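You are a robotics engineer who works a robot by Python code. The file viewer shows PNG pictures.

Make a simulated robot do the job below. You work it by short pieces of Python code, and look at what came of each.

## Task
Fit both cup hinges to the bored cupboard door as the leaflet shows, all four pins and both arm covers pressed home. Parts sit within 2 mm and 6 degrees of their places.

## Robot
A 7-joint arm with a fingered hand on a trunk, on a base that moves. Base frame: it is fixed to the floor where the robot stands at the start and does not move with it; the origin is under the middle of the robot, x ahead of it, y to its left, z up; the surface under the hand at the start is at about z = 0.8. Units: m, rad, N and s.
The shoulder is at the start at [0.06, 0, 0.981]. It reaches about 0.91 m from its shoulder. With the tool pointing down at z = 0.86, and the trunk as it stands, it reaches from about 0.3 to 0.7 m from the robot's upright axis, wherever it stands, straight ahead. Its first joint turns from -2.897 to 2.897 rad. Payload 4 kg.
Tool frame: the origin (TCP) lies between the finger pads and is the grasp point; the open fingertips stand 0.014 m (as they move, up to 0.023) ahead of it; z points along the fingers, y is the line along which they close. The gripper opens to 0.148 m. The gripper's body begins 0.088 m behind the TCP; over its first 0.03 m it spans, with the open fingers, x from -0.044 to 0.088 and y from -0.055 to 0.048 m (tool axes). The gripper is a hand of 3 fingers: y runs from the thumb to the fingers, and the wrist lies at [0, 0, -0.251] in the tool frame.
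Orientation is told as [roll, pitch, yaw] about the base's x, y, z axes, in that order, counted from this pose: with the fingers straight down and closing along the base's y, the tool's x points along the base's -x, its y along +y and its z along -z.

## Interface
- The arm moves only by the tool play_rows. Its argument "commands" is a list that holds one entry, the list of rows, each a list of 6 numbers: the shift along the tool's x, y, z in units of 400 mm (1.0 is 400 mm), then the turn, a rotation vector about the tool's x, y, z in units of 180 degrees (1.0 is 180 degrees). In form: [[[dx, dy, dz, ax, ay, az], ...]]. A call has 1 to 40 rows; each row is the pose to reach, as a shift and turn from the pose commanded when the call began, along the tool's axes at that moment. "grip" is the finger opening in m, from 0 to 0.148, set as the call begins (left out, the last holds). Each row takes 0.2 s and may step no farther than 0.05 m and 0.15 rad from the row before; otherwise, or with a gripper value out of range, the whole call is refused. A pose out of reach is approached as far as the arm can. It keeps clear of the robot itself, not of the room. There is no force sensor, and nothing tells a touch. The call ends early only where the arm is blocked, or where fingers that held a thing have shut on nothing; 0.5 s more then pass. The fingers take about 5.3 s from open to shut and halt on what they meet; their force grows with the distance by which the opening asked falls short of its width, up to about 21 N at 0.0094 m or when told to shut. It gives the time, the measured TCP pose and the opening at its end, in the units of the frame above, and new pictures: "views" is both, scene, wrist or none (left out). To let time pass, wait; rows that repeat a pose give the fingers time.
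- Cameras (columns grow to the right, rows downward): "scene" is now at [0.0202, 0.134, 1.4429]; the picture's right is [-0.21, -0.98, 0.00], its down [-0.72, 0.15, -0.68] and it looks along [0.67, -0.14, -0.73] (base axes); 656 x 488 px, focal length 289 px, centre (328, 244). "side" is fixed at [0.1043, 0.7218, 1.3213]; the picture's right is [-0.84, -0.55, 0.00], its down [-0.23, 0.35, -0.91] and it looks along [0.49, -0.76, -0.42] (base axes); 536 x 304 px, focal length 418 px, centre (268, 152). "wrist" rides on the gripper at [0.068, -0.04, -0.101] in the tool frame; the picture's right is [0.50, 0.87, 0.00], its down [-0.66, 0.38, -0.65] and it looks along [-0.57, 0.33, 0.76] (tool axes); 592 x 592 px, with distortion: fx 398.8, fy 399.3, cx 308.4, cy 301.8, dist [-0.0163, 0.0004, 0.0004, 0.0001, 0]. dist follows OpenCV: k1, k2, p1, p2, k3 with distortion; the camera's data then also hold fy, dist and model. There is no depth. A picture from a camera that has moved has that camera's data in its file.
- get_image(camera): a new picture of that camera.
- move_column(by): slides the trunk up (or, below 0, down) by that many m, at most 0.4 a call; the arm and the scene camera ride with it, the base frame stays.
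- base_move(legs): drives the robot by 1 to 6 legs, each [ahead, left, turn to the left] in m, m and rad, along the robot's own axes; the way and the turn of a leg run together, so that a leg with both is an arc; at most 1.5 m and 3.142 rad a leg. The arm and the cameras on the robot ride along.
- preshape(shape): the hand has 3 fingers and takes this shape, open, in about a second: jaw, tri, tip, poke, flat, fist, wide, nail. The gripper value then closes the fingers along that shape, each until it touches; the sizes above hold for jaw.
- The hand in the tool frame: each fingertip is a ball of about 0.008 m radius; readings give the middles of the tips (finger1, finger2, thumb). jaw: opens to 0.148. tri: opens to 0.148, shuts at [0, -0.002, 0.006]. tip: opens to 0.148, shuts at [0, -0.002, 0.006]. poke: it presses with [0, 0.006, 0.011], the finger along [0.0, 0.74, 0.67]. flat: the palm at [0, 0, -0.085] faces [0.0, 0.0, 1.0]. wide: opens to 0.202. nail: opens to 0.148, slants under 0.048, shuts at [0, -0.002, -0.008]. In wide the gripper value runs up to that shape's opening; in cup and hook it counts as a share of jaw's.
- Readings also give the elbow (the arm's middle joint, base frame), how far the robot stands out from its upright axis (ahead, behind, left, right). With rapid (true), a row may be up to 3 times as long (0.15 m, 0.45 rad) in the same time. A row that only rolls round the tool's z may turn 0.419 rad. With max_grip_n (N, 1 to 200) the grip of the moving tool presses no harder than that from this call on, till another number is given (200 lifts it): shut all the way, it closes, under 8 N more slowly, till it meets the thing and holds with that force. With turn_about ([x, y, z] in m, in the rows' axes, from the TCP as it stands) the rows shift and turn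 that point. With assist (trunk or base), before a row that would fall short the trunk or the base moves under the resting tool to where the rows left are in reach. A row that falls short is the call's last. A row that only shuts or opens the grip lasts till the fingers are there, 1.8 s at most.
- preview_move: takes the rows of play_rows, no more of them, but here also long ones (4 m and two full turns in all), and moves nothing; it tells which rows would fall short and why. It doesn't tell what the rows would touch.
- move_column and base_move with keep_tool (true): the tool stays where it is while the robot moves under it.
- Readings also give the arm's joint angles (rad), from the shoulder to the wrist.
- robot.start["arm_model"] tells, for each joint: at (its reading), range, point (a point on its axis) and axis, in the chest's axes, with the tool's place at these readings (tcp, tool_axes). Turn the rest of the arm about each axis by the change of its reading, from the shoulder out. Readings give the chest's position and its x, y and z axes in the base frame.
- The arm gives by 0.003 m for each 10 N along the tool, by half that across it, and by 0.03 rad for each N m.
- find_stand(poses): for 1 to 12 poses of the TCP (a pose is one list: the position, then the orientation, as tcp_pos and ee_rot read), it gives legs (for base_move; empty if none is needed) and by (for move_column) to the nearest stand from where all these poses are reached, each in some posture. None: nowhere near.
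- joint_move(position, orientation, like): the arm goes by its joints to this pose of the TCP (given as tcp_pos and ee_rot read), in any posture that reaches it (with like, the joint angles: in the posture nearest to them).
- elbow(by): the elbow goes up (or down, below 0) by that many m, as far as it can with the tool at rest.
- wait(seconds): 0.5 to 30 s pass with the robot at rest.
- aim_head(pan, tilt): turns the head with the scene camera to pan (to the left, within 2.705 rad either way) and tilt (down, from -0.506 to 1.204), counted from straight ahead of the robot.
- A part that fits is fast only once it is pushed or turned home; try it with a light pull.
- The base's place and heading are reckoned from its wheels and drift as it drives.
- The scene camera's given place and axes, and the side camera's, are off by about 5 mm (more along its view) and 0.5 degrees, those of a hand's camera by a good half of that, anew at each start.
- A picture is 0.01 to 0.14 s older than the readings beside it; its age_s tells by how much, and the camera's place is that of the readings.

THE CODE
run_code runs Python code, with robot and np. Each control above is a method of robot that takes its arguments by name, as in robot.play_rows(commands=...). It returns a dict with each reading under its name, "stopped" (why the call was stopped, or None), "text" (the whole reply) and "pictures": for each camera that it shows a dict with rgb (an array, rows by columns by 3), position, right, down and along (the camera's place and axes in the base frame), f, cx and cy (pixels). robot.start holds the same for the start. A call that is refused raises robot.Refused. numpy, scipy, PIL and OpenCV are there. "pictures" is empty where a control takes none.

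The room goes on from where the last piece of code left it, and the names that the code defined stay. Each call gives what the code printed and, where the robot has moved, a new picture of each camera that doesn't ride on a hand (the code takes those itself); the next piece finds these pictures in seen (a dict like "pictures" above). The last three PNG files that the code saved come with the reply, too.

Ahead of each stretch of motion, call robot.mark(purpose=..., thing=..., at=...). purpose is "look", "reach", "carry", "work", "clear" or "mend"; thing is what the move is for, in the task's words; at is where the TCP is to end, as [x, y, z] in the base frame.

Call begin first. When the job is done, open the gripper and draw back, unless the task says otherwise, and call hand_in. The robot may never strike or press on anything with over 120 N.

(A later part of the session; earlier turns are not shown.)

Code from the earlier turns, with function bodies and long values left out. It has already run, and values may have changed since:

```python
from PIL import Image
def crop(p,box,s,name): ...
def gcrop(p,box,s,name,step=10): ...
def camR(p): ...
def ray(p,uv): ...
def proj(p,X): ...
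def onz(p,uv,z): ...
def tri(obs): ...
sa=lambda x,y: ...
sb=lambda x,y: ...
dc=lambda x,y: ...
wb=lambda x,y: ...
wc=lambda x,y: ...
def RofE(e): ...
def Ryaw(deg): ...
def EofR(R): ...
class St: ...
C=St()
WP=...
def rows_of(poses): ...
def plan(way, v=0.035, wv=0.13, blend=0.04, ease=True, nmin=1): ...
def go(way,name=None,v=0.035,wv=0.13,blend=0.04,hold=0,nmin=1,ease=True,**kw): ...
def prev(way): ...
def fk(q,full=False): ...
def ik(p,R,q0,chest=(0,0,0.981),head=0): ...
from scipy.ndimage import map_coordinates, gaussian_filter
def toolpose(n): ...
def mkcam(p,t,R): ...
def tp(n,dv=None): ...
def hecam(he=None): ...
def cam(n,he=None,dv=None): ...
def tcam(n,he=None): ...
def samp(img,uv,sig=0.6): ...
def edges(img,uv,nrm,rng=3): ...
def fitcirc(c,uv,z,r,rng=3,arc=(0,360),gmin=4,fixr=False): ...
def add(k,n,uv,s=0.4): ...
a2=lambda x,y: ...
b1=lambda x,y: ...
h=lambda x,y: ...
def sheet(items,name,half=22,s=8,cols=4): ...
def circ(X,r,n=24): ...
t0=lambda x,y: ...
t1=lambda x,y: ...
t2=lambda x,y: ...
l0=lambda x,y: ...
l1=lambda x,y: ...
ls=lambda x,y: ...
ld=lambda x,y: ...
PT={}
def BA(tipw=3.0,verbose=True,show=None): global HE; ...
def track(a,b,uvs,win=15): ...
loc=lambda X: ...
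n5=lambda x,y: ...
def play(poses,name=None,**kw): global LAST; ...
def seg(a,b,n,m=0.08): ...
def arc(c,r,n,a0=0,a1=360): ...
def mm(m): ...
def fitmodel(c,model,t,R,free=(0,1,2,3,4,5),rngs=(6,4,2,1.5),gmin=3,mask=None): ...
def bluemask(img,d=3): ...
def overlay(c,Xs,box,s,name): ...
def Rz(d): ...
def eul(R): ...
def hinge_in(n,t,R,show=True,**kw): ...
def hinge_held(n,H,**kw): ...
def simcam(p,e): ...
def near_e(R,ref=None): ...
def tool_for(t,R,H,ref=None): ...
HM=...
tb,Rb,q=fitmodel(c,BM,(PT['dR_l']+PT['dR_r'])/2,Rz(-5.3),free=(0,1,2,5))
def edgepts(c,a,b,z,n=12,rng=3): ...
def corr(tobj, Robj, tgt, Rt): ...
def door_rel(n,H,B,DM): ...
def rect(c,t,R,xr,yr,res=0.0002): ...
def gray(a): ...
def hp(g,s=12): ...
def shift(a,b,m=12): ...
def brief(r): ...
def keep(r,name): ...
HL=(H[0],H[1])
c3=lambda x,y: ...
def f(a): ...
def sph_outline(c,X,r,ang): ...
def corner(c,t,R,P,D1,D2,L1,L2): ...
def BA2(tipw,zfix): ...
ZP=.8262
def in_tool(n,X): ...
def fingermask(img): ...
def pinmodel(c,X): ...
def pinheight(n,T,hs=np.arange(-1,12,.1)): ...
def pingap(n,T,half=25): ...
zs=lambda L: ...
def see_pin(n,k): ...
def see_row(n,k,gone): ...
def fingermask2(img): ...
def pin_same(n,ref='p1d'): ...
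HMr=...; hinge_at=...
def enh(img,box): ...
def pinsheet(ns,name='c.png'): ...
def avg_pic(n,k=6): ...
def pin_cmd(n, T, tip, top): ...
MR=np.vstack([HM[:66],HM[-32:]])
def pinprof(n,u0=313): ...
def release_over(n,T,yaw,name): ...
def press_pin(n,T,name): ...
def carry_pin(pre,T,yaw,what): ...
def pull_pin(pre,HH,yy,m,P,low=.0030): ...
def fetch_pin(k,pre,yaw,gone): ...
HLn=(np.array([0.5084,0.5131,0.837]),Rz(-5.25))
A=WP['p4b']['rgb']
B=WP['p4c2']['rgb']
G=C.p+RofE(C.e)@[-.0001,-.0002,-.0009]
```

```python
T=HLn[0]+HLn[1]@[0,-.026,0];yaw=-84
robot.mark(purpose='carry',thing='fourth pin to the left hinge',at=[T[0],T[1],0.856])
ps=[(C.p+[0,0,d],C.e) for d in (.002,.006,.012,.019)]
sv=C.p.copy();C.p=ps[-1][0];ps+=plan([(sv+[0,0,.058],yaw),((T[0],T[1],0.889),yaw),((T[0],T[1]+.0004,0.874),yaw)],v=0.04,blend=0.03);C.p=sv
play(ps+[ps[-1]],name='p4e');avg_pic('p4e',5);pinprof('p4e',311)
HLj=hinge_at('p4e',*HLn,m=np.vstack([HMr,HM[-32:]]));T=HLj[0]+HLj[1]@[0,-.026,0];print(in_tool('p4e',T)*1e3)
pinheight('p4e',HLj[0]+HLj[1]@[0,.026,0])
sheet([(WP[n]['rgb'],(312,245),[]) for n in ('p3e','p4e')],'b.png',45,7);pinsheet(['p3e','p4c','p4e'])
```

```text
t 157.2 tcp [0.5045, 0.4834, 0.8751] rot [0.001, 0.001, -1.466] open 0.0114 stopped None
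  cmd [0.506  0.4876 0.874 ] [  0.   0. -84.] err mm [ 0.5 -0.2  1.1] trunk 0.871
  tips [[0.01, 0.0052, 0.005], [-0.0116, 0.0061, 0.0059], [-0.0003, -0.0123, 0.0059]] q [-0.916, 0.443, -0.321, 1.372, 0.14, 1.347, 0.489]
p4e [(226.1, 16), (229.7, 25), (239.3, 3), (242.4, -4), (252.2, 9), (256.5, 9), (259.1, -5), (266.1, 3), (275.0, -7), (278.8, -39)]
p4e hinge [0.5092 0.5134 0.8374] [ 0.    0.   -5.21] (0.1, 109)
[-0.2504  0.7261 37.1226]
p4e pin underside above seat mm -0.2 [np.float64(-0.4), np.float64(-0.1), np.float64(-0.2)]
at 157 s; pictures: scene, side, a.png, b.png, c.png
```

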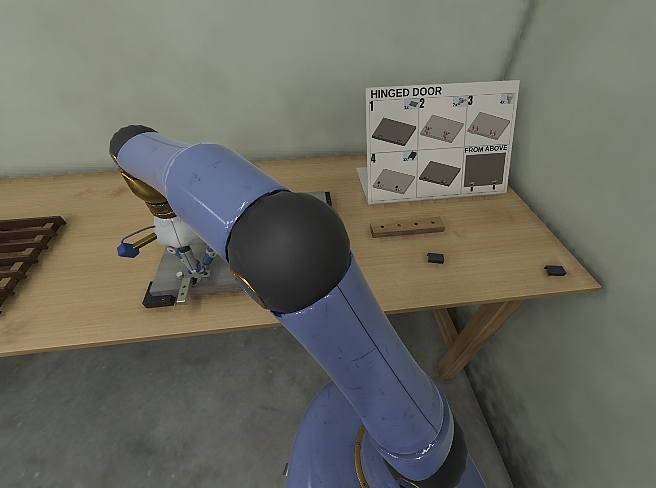

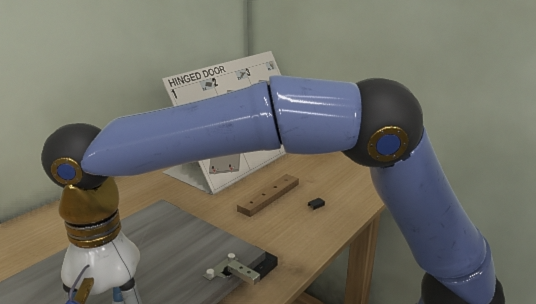

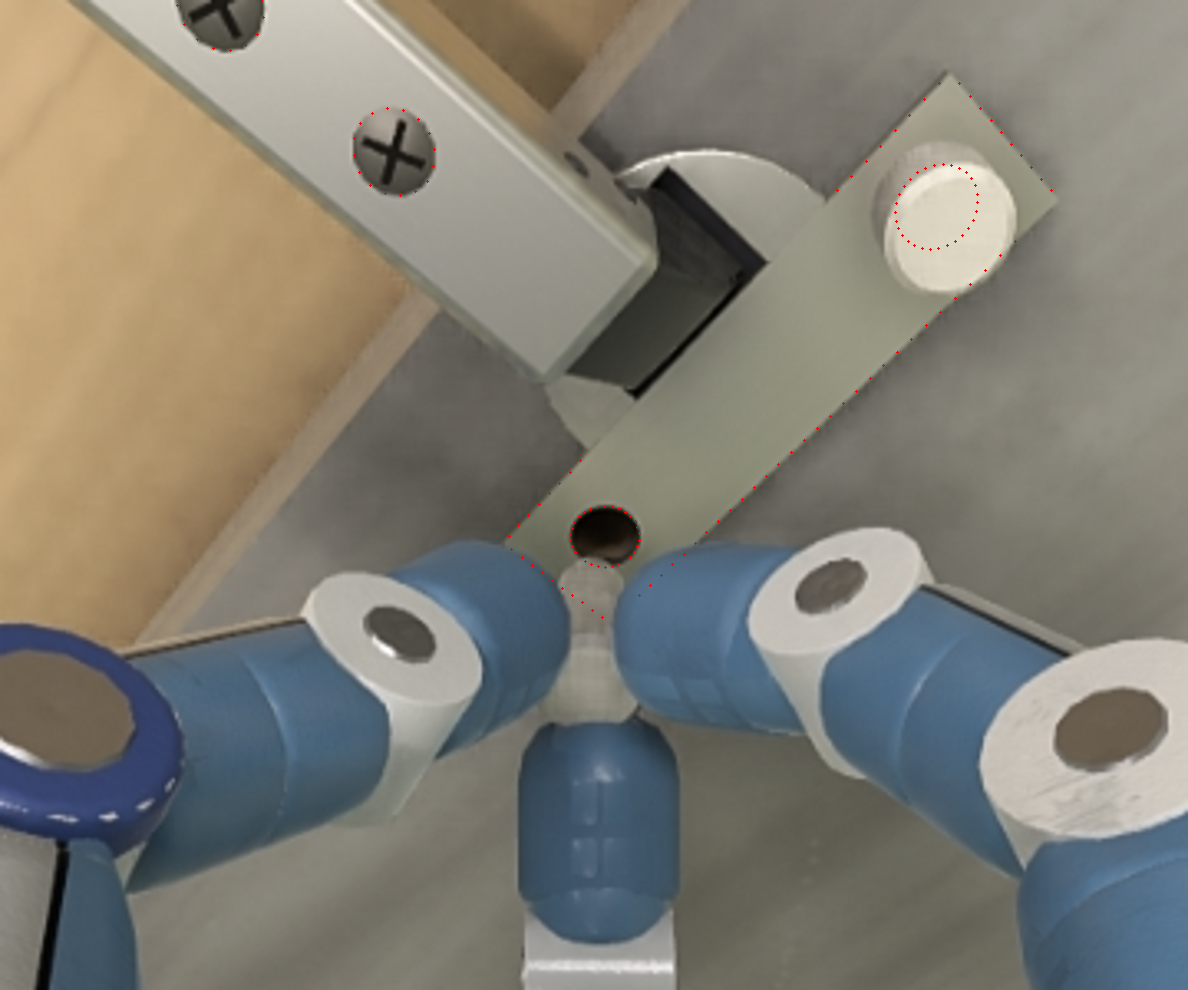

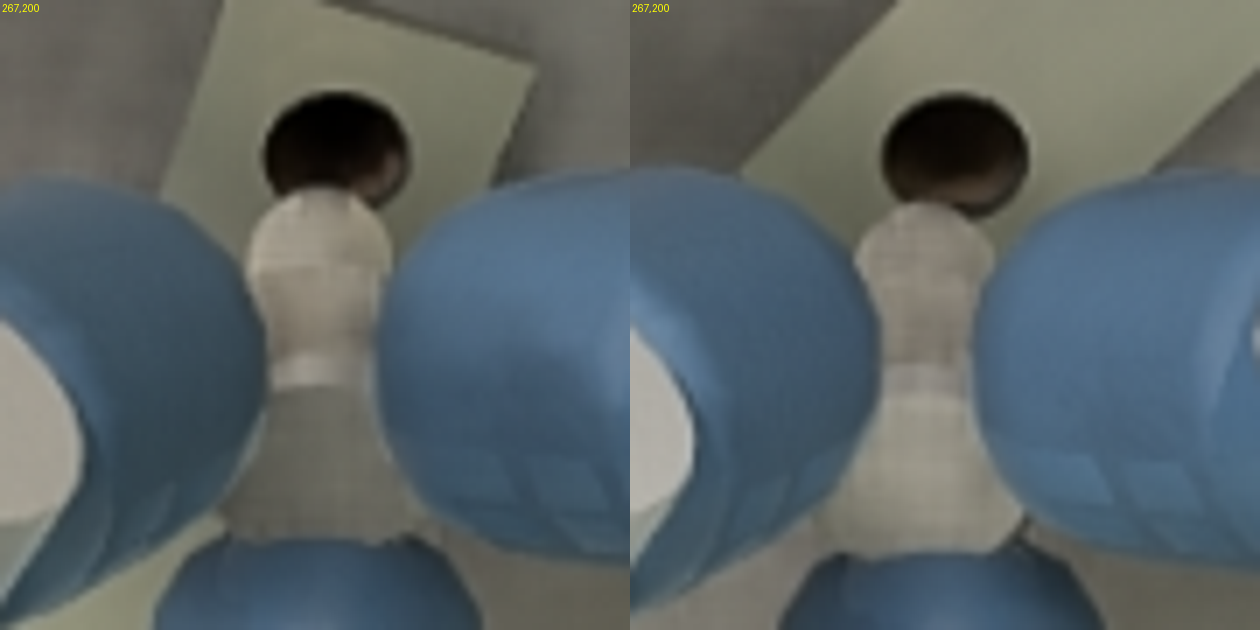

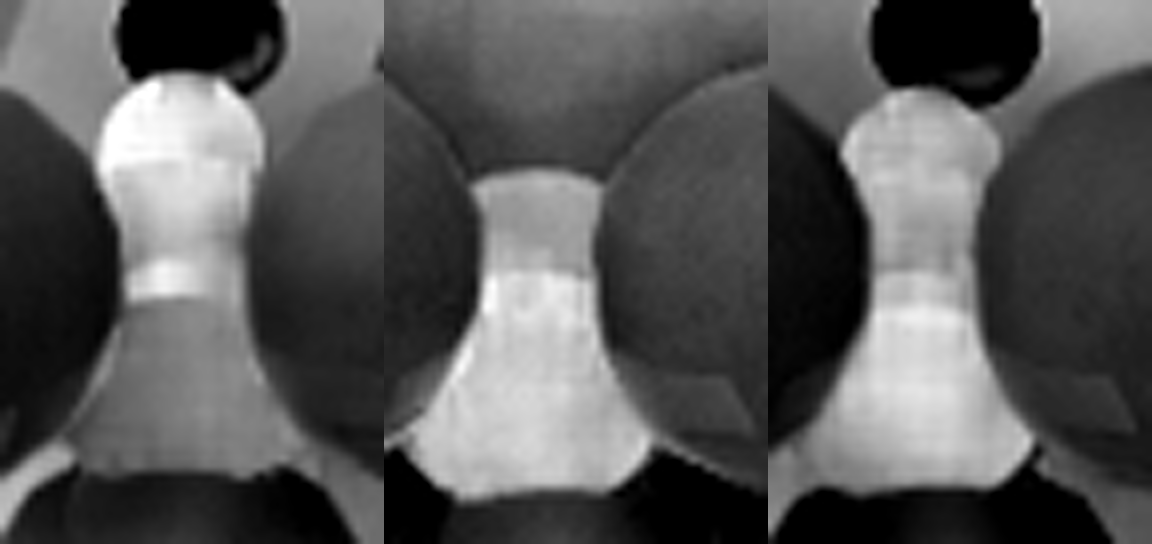

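```python
PS,e=pin_cmd('p4e',T-[.0002,0,0],(-1.4,-0.65),(-1.35,-0.55));print(PS,np.degrees(e))
robot.mark(purpose='work',thing='fourth pin into the left hinge',at=PS.tolist())
go([(PS+[0,0,.017],e),(PS+[0,0,.004],e)],name='p4f',v=0.0025,ease=False,blend=0.002,hold=1)
HLj=hinge_at('p4f',*HLj,m=MR);T=HLj[0]+HLj[1]@[0,-.026,0];print(in_tool('p4f',T)*1e3);pinprof('p4f',310)
sheet([(WP[n]['rgb'],(312,245),[]) for n in ('p4e','p4f')],'c.png',45,7)
```

```text
[0.5071 0.4889 0.8514] [  0.   0. -84.]
t 159.4 tcp [0.5054, 0.4841, 0.8566] rot [0.001, 0.001, -1.468] open 0.0115 stopped None
  cmd [0.5071 0.4889 0.8554] [  0.   0. -84.] err mm [ 0.3 -0.8  1.2] trunk 0.8714
  tips [[0.01, 0.0052, 0.005], [-0.0112, 0.0062, 0.0053], [-0.0003, -0.0123, 0.0059]] q [-0.942, 0.463, -0.36, 1.403, 0.162, 1.302, 0.473]
p4f hinge [0.5084 0.513  0.8358] [ 0.    0.   -5.21] (0.1, 68)
[-1.2843 -1.3242 20.5686]
p4f [(226.0, -4), (235.1, -11), (241.0, 14), (254.2, 26), (258.1, 6), (275.3, -4), (280.3, -34)]
at 159 s; pictures: scene, side, a.png, c.png
```

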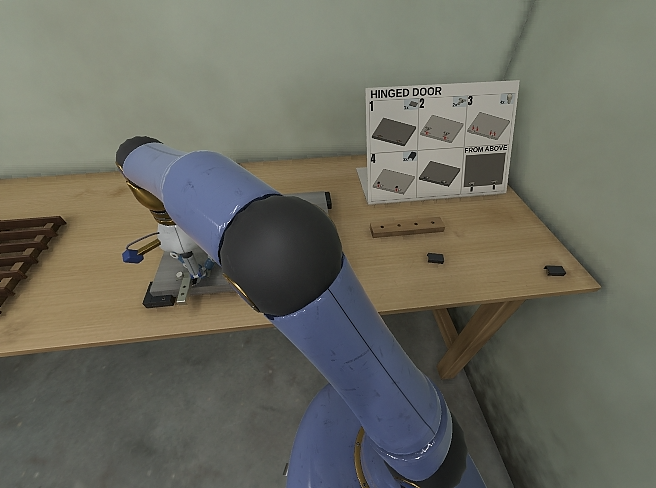

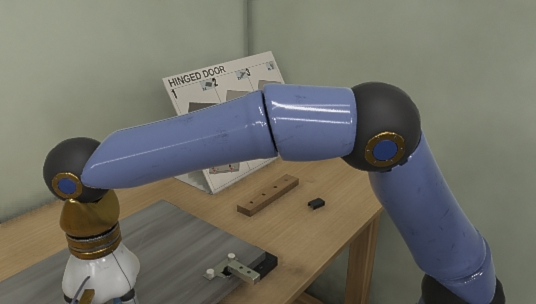

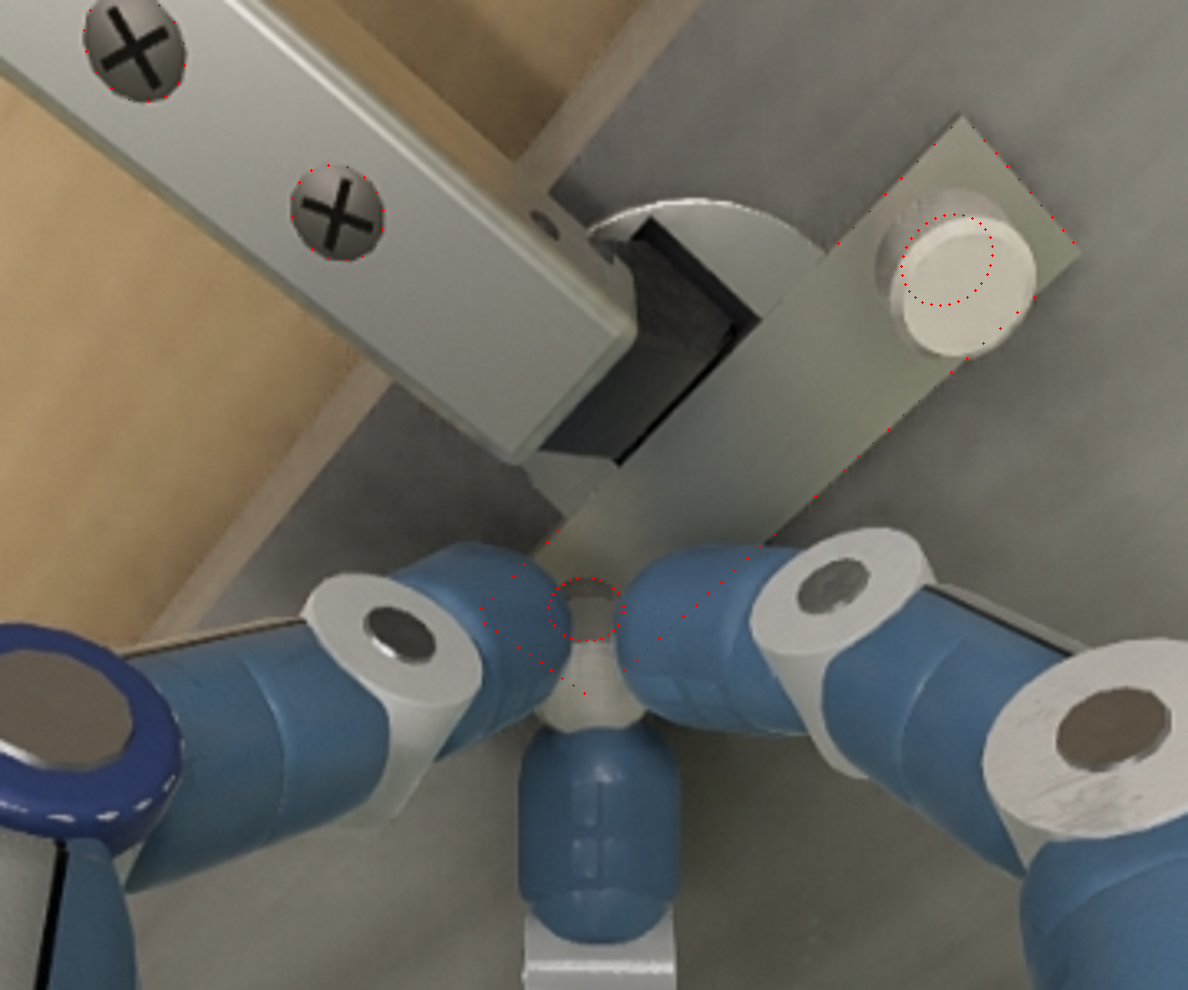

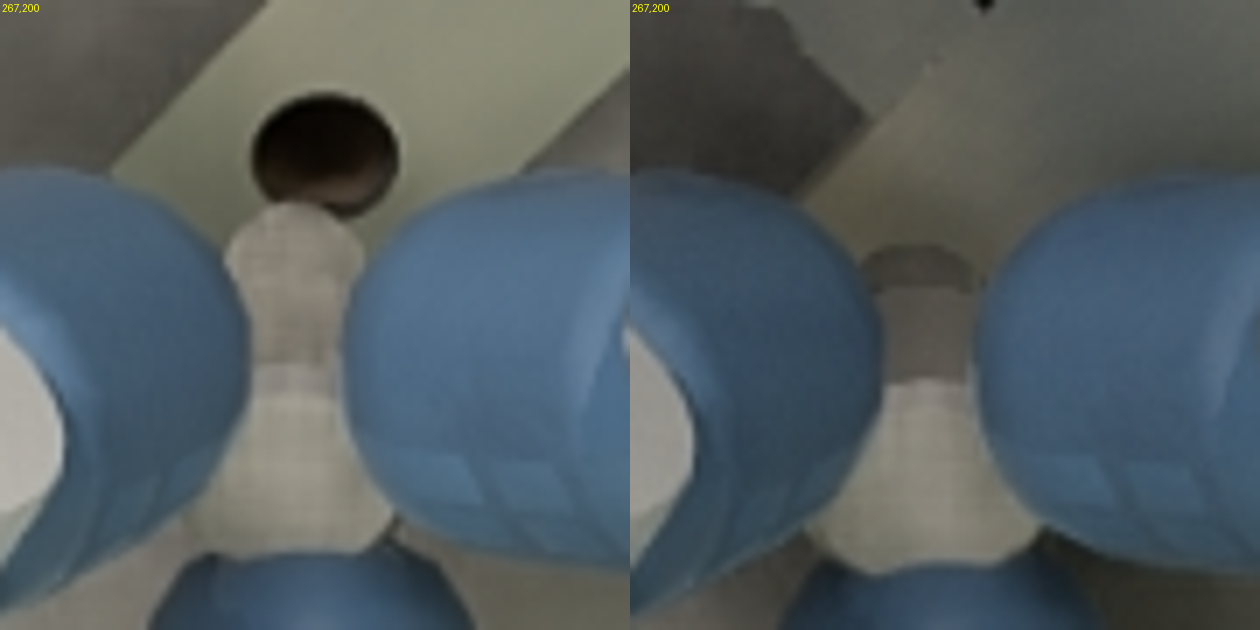

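```python
release_over('p4f',T,-84,'p4g')
HLj=hinge_at('p4g',*HLj,m=MR);T=HLj[0]+HLj[1]@[0,-.026,0];d=in_tool('p4g',T);print(d*1e3);hh,Pp=pinheight('p4g',T)
c=cam('p4g');o=fitcirc(c,proj(c,T+[0,0,hh/1e3+.008]),T[2]+hh/1e3+.008,.0064,rng=2);print((o[1]-T)*1e3,o[2:])
HLn=HLj
if 4.5<hh<8.8 and np.linalg.norm((o[1]-T)[:2])<.001:
    press_pin('p4g',T-[0,0,.0015],'p4h');P_press=C.p+[0,0,.0015]
    HLj=hinge_at('p4h',*HLn,m=MR);T=HLj[0]+HLj[1]@[0,-.026,0];print(in_tool('p4h',T)*1e3)
    sheet([(WP['p4g']['rgb'],(312,235),proj(cam('p4g'),Pp)),(WP['p4h']['rgb'],(312,235),[])],'c.png',45,7)
else: sheet([(WP['p4g']['rgb'],(312,235),proj(cam('p4g'),Pp))],'c.png',45,7)
```

```text
t 160.8 tcp [0.5041, 0.483, 0.87] rot [0.003, 0.001, -1.466] open 0.0186 stopped None
  cmd [0.5059 0.4875 0.8704] [  0.   0. -84.] err mm [ 0.2 -0.5 -0.4] trunk 0.8714
  tips [[0.0149, 0.007, 0.0063], [-0.015, 0.0075, 0.0062], [0.0003, -0.017, 0.006]] q [-0.942, 0.45, -0.358, 1.379, 0.157, 1.337, 0.476]
p4g hinge [0.5084 0.5131 0.8369] [ 0.    0.   -5.26] (0.1, 81)
[-0.3471 -0.0083 33.1175]
p4g pin underside above seat mm 7.8 [np.float64(7.5), np.float64(8.5), np.float64(7.7)]
[ 0.2461  0.4007 15.8   ] (np.float64(0.006280260514273488), np.float64(0.07157910308504441))
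t 164.3 tcp [0.5053, 0.4826, 0.8586] rot [0.011, 0.009, -1.465] open 0.0 stopped None
  cmd [0.506  0.4872 0.8474] [  0.   0. -84.] err mm [ 1.3 -0.6 11.2] trunk 0.8717
  tips [[0.0054, 0.0024, 0.0065], [-0.0066, 0.0032, 0.0062], [-0.0004, -0.0059, 0.006]] q [-0.939, 0.452, -0.353, 1.414, 0.161, 1.29, 0.471]
p4h hinge [0.5087 0.5127 0.8362] [ 0.    0.   -5.24] (0.1, 68)
[-0.7401 -0.2844 22.1345]
at 164 s; pictures: scene, side, a.png, c.png
```

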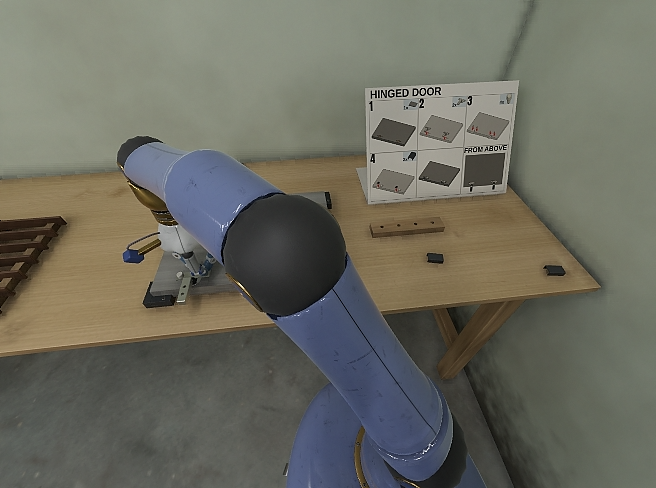

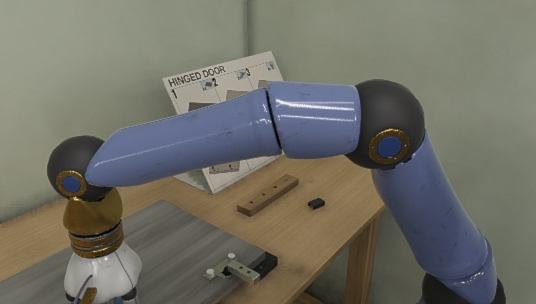

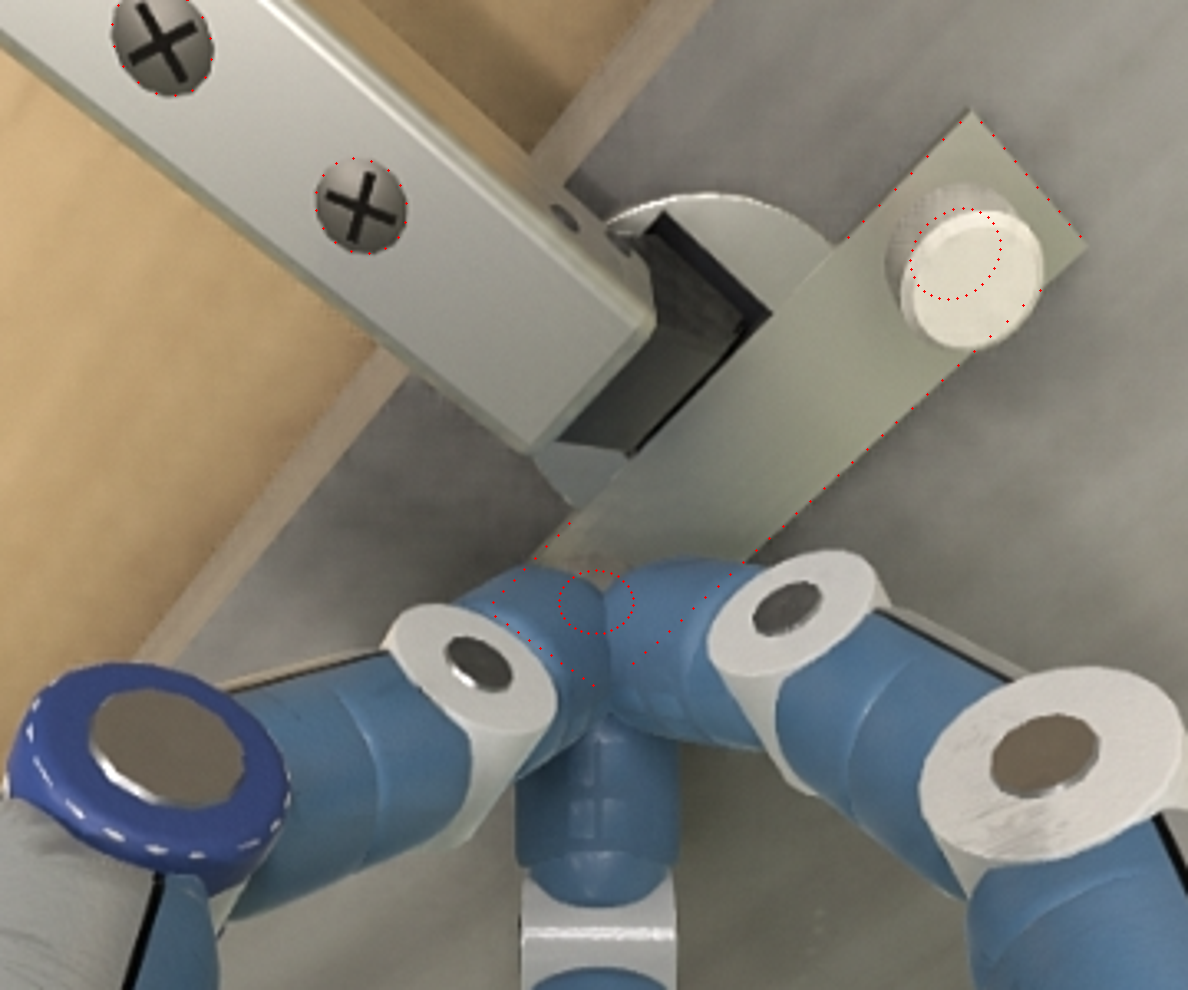

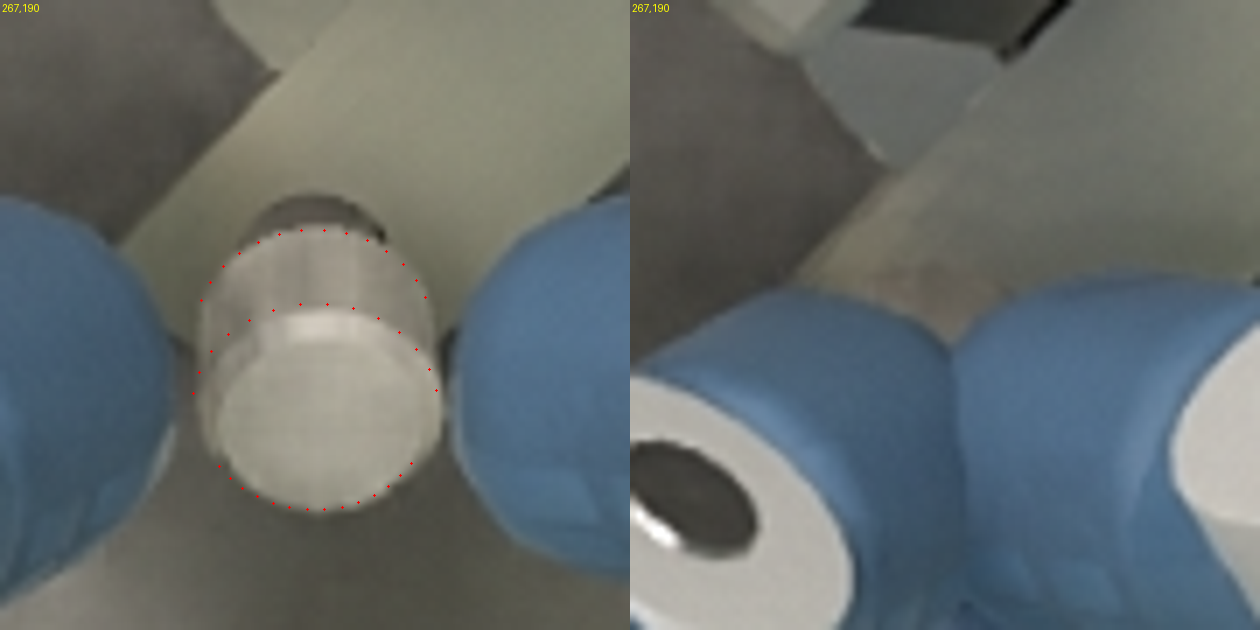

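```python
pull_pin('p4',HLn,-.026,MR,P_press,low=.0024)
robot.mark(purpose='clear',thing='fourth pin',at=(C.p+[0,0,.035]).tolist())
go([(C.p+[0,0,.035],-84)],v=0.015,name='p4n',grip=0.04)
c=cam('p4n');Hj=hinge_at('p4n',*HLn,m=MR);zt=Hj[0][2]
o1=fitcirc(c,proj(c,Hj[0]+Hj[1]@[0,.026,.008]),zt+.008,.0064,rng=2);o2=fitcirc(c,proj(c,Hj[0]+Hj[1]@[0,-.026,.008]),zt+.008,.0064,rng=2)
print('pin3-pin4',Rb.T@(o1[1]-o2[1])*1e3,Rb.T@(o1[1]-Hj[0])*1e3)
for yy in (.026,-.026): pinheight('p4n',Hj[0]+Hj[1]@[0,yy,0])
```

```text
t 165.2 tcp [0.5039, 0.483, 0.8602] rot [0.004, 0.003, -1.465] open 0.0 stopped None
  cmd [0.506  0.4872 0.8614] [  0.   0. -84.] err mm [-0.1 -0.2 -1.2] trunk 0.8712
  tips [[0.004, 0.0044, 0.0058], [-0.0059, 0.0037, 0.0063], [-0.0005, -0.0051, 0.0057]] q [-0.939, 0.452, -0.353, 1.405, 0.157, 1.309, 0.475]
t 167.4 tcp [0.505, 0.4834, 0.8522] rot [0.002, 0.001, -1.465] open 0.021 stopped None
  cmd [0.506  0.4872 0.8513] [  0.   0. -84.] err mm [1.  0.2 0.9] trunk 0.8714
  tips [[0.0153, 0.0092, 0.0054], [-0.0159, 0.0105, 0.006], [0.0001, -0.0179, 0.0059]] q [-0.937, 0.459, -0.349, 1.422, 0.159, 1.285, 0.475]
p4l hinge [0.509  0.5129 0.8369] [ 0.    0.   -5.26] (0.11, 69)
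>> [-0.3453 -0.0665 14.9252]
p4l pin underside above seat mm 0.4 [np.float64(0.1), np.float64(0.5), np.float64(0.5)]
t 170.3 tcp [0.5038, 0.4843, 0.8547] rot [0.004, 0.003, -1.465] open 0.0082 stopped None
  cmd [0.506  0.4872 0.8541] [  0.   0. -84.] err mm [-0.2  1.1  0.6] trunk 0.8715
  tips [[0.0088, 0.0048, 0.0042], [-0.0102, 0.0051, 0.0048], [-0.0004, -0.0111, 0.006]] q [-0.937, 0.457, -0.349, 1.419, 0.157, 1.29, 0.475]
p4m hinge [0.5074 0.5138 0.8377] [ 0.    0.   -5.76] (0.1, 65)
>> [ 0.0517 -0.3787 16.9185]
p4m pin underside above seat mm 1.2 [np.float64(0.5), np.float64(1.5), np.float64(1.2)]
t 171.8 tcp [0.5047, 0.4822, 0.8885] rot [0.002, 0.001, -1.465] open 0.0399 stopped None
  cmd [0.506  0.4872 0.8891] [  0.   0. -84.] err mm [ 0.7 -1.  -0.6] trunk 0.8714
  tips [[0.0244, 0.0138, 0.0053], [-0.0245, 0.014, 0.0058], [0.0004, -0.028, 0.0065]] q [-0.93, 0.442, -0.347, 1.332, 0.148, 1.391, 0.483]
p4n hinge [0.5087 0.5128 0.8365] [ 0.    0.   -5.79] (0.08, 91)
pin3-pin4 [-0.1092 51.9634  0.    ] [ 0.0889 25.7001  8.    ]
p4n pin underside above seat mm 0.5 [np.float64(1.3), np.float64(0.2), np.float64(0.5)]
p4n pin underside above seat mm 1.5 [np.float64(0.9), np.float64(1.6), np.float64(1.6)]
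at 172 s; pictures: scene, side, c.png, a.png
```

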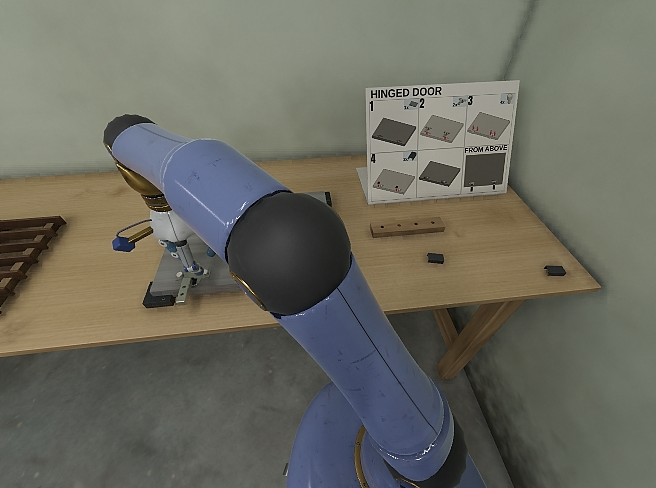

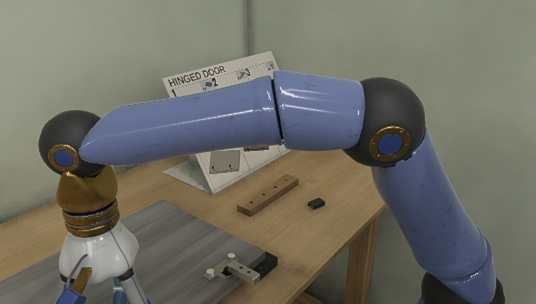

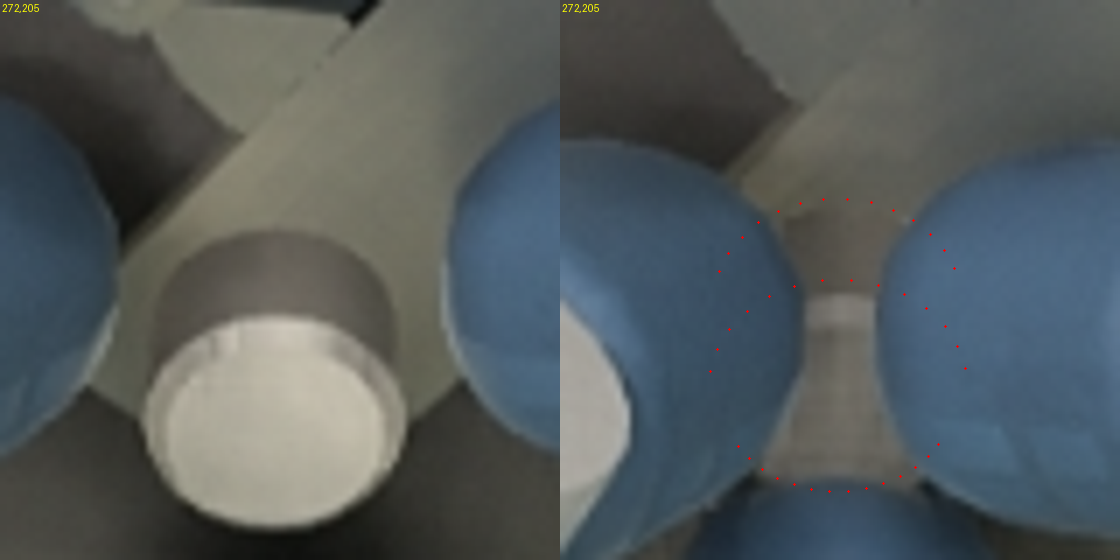

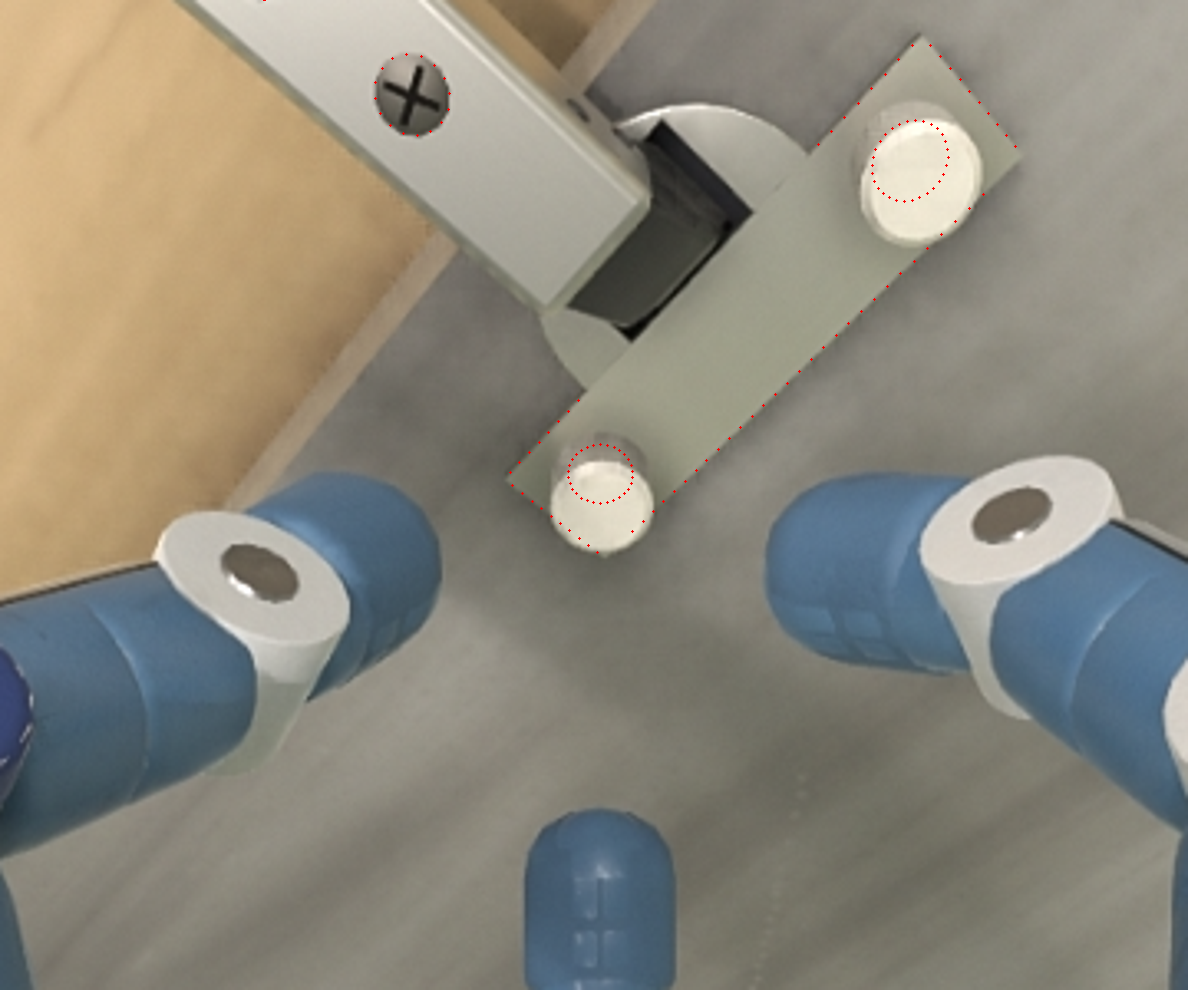

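```python
HLn=(np.array([0.5085,0.5131,0.8368]),Rz(-5.79))
LP=np.array([PT[k] for k in PT if k.startswith('l_') and k not in('l_faR','l_faTR')]);L0=LP.mean(0);u,s,vt=np.linalg.svd(LP-L0);nrm=vt[2]*np.sign(vt[2][2]);print(s,nrm)
ly=np.cross(nrm,[0,0,1.]);ly/=np.linalg.norm(ly);ly*=np.sign(ly[1]);lx=np.cross(ly,nrm);RL=np.c_[lx,ly,nrm];print(RL)
O=PT['l_faL']-nrm*((PT['l_faL']-L0)@nrm)
DR=np.array([.0015,.0022,0])
tiles=[]
for n in ('w0','w1','p2a','p3a','p4a'):
    off=DR if n[0]=='p' else 0*DR
    tiles.append(rect(cam(n),O+off,RL,(-.022,.02),(-.115,.0),res=0.0001))
Image.fromarray(np.vstack(tiles[:3])).save('a.png');Image.fromarray(np.vstack(tiles[3:])).save('b.png')
O5=PT['l_d5L']
Image.fromarray(np.vstack([rect(cam(n),O5+DR,RL,(-.04,.012),(-.1,.0),res=0.00008) for n in ('p4a','p1a')])).save('c.png')
```

```text
[0.2207 0.1551 0.0014] [-0.8642  0.0844  0.496 ]
[[ 0.4937  0.0972 -0.8642]
 [-0.0482  0.9953  0.0844]
 [ 0.8683 -0.      0.496 ]]
at 172 s; pictures: a.png, b.png, c.png
```

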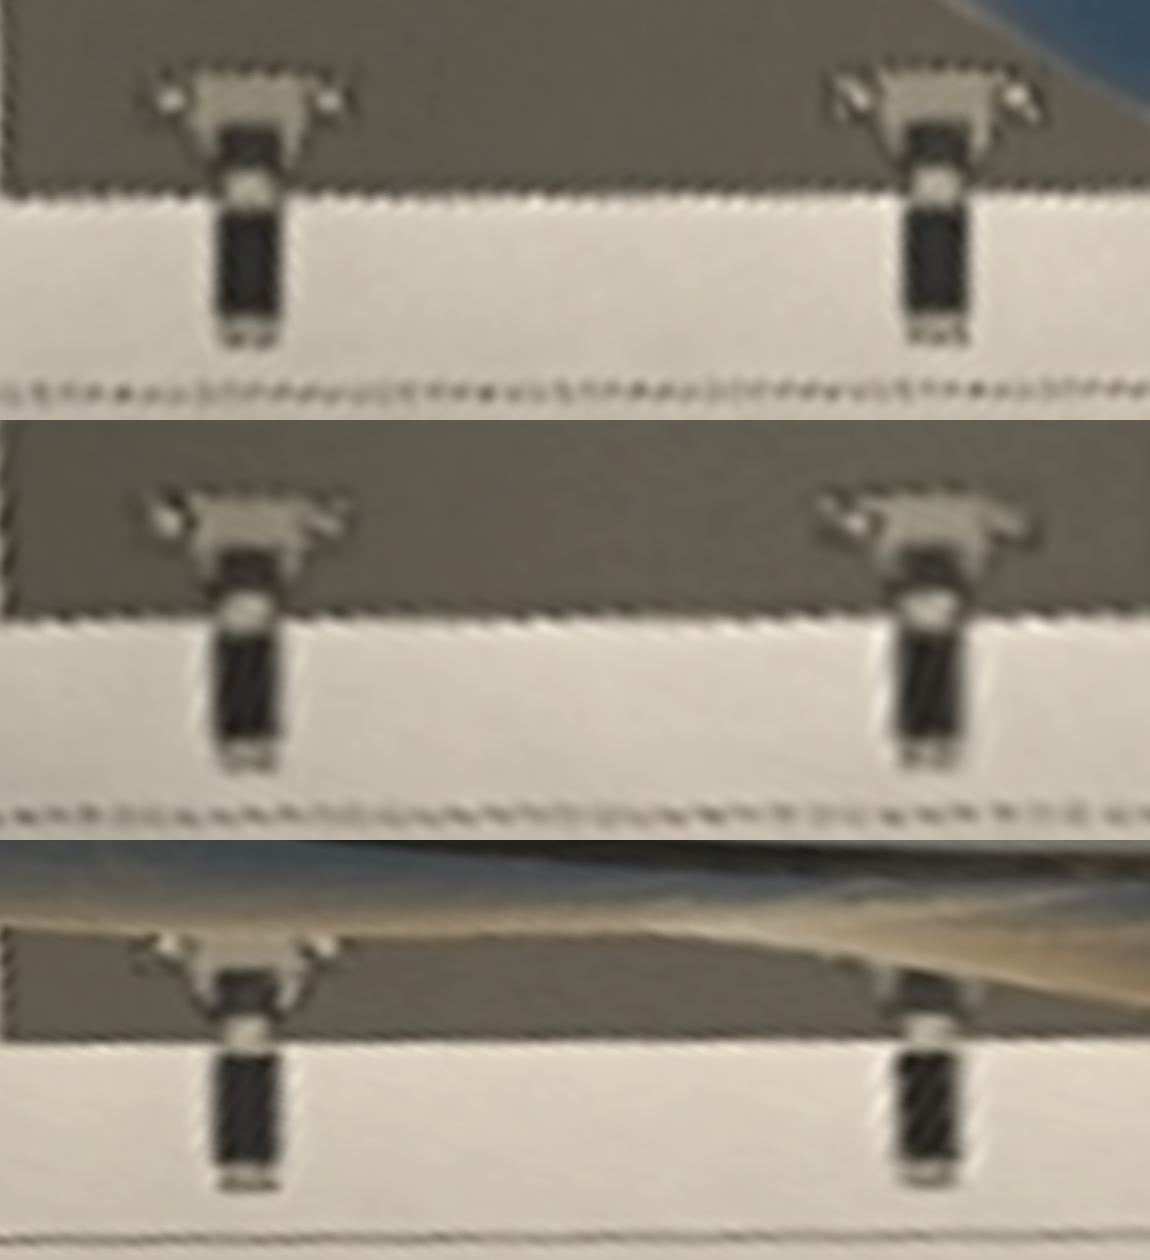

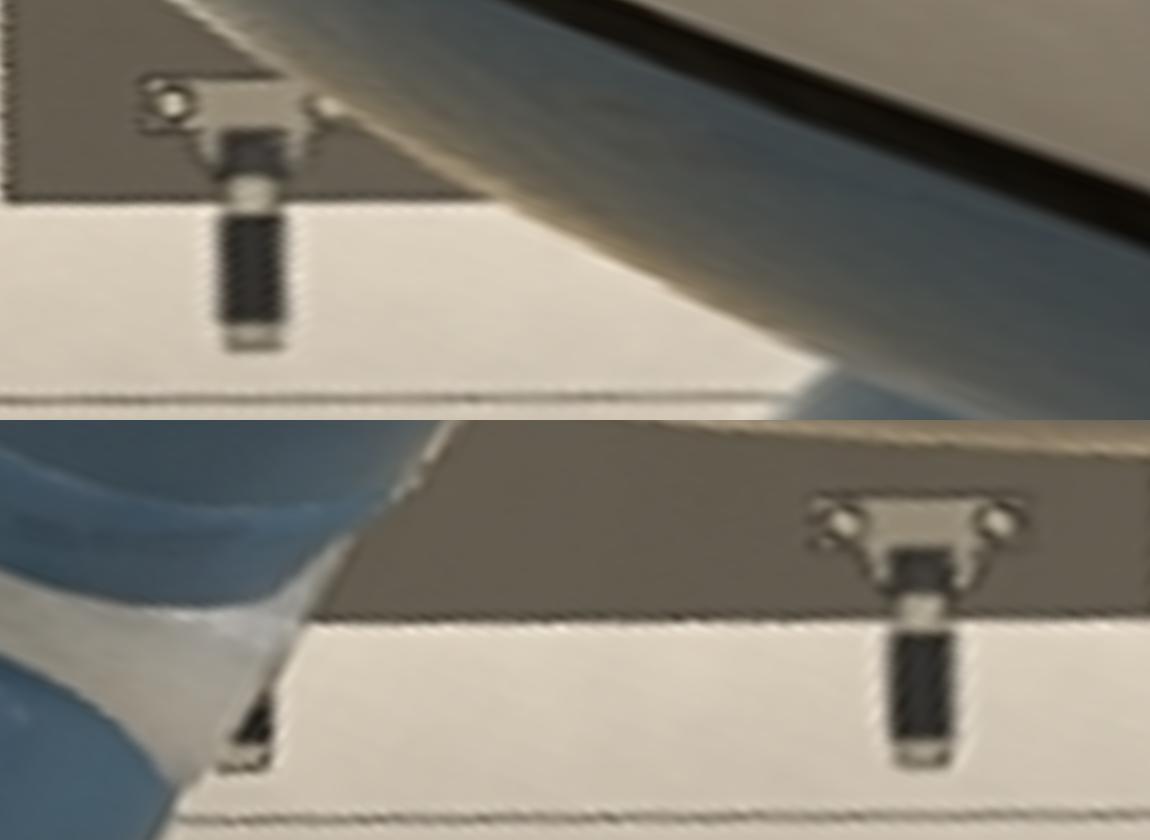

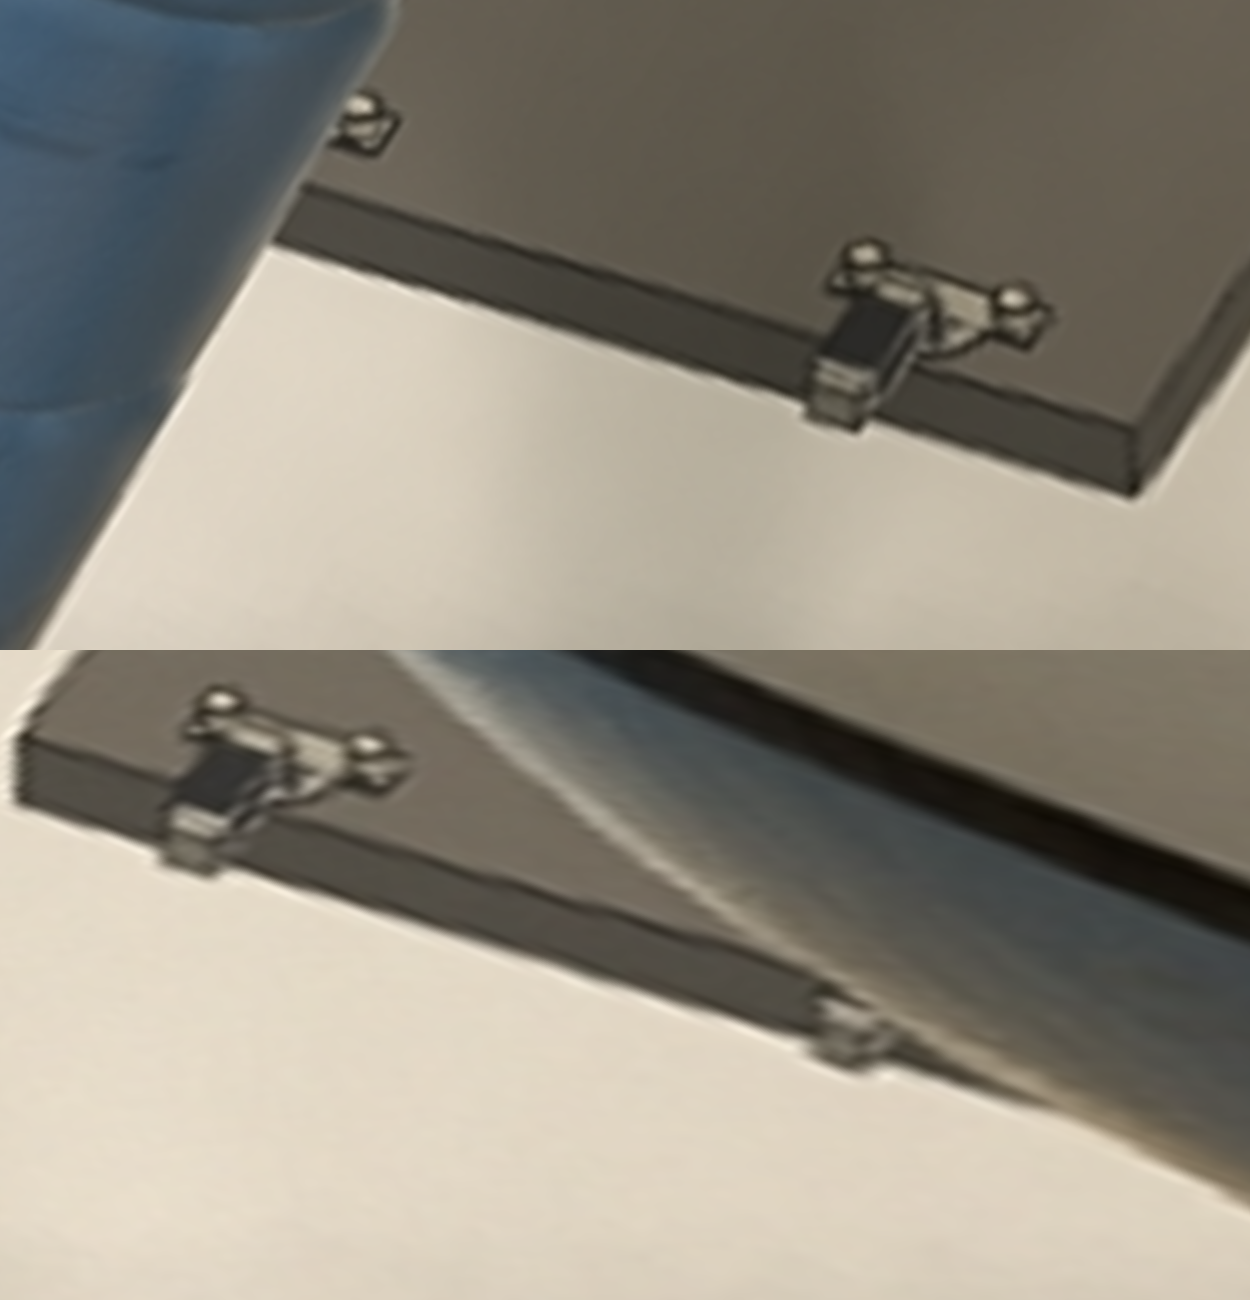

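```python
import matplotlib; matplotlib.use('Agg')
```

```text
Traceback (most recent call last):
  File "code83", line 2, in <module>
    import matplotlib; matplotlib.use('Agg')
    ^^^^^^^^^^^^^^^^^
ModuleNotFoundError: No module named 'matplotlib'
at 172 s; pictures: none, as the robot has not moved
```

```python
def ext(pr,a,b,sign):
    i=a+int(np.argmax(sign*pr[a:b]));return i
for ti,xc,xp in ((0,249,(171,329)),(0,936,(857,1016)),(3,252,(173,)),(4,921,(843,998)),(2,246,())):
    g=gaussian_filter(gray(tiles[ti]),2);pr=g[:,xc-12:xc+12].mean(1);d=np.gradient(pr)
    pin=np.mean([ext(g[:,x-6:x+6].mean(1),80,125,1) for x in xp]) if xp else np.nan
    link0=ext(d,112,140,-1);arm0=ext(d,160,190,1);c0=ext(d,195,230,-1);c1=ext(d,305,335,1);end=ext(pr,c1+14,365,-1)
    print(pin,link0,arm0,c0,c1,end,'centre/end',((c0+c1)/2-pin)/(end-pin),'mm at 2.98',np.round((np.array([link0,arm0,c0,c1,(c0+c1)/2,end])-pin)/2.98,1))
# real arm ends
c=cam('w23');t,R,q=fitmodel(c,HM,HL[0]+[0.0007,.0005,.002],HL[1]);za=t[2]+.0237
for a,b in (((-81,-5),(-81,5)),((-23.5,-5),(-23.5,5)),((-30,8),(-75,8)),((-30,-8),(-75,-8))):
    E=edgepts(c,proj(c,t+R@np.r_[a,23.7]/1e3),proj(c,t+R@np.r_[b,23.7]/1e3),za,12,4);print(np.median((E-t)@R,0)*1e3)
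for k in ('c1FR','c1FL','c1NR','c1NL','c1NLb','c1FLb','c1NRb'):print(k,PT[k])
t3=lambda x,y:(178+(x-576)/8,44+(y-576)/8)
C2=np.array([onz(cam('w0'),t3(*u),.8112) for u in [(776,675),(1052,936),(936,1090),(660,833)]]);print(C2,C2.mean(0),np.degrees(np.arctan2(*(C2[1]-C2[0]+C2[2]-C2[3])[[1,0]])),np.linalg.norm(C2[1]-C2[0]),np.linalg.norm(C2[2]-C2[1]))
sheet([(WP['p2a']['rgb'],(45,135),[]),(WP['w3']['rgb'],(373,313),[]),(WP['p1a']['rgb'],(45,300),[]),(WP['w3']['rgb'],(170,485),[])],'a.png',45,7,2)
Image.fromarray(np.hstack([WP['p3a']['rgb'],WP['p2b']['rgb']])).save('b.png')
```

```text
100.0 123 171 208 316 338 centre/end 0.680672268907563 mm at 2.98 [ 7.7 23.8 36.2 72.5 54.4 79.9]
95.5 120 168 205 313 336 centre/end 0.6798336798336798 mm at 2.98 [ 8.2 24.3 36.7 73.  54.9 80.7]
106.0 128 176 214 324 345 centre/end 0.6820083682008368 mm at 2.98 [ 7.4 23.5 36.2 73.2 54.7 80.2]
101.0 127 175 212 320 342 centre/end 0.6846473029045643 mm at 2.98 [ 8.7 24.8 37.2 73.5 55.4 80.9]
nan 128 177 215 323 345 centre/end nan mm at 2.98 [nan nan nan nan nan nan]
[-80.5526   0.0734  23.7959]
[-25.0493   0.0384  23.7289]
[-50.9774   7.9536  23.7267]
[-50.8908  -6.773   23.7901]
c1FR [ 0.4663 -0.0588  0.8115]
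c1FL [ 0.4782 -0.0256  0.8115]
c1NR [ 0.4465 -0.0515  0.8113]
c1NL [ 0.4586 -0.0181  0.8105]
c1NLb [ 0.4586 -0.0183  0.8002]
c1FLb [ 0.4783 -0.0253  0.8006]
c1NRb [ 0.4461 -0.0517  0.8005]
[[ 0.3561 -0.3032  0.8112]
 [ 0.3643 -0.2692  0.8112]
 [ 0.3848 -0.274   0.8112]
 [ 0.3757 -0.3086  0.8112]] [ 0.3702 -0.2888  0.8112] 75.76130071429586 0.03497033171548594 0.02100881000308155
at 172 s; pictures: a.png, b.png
```

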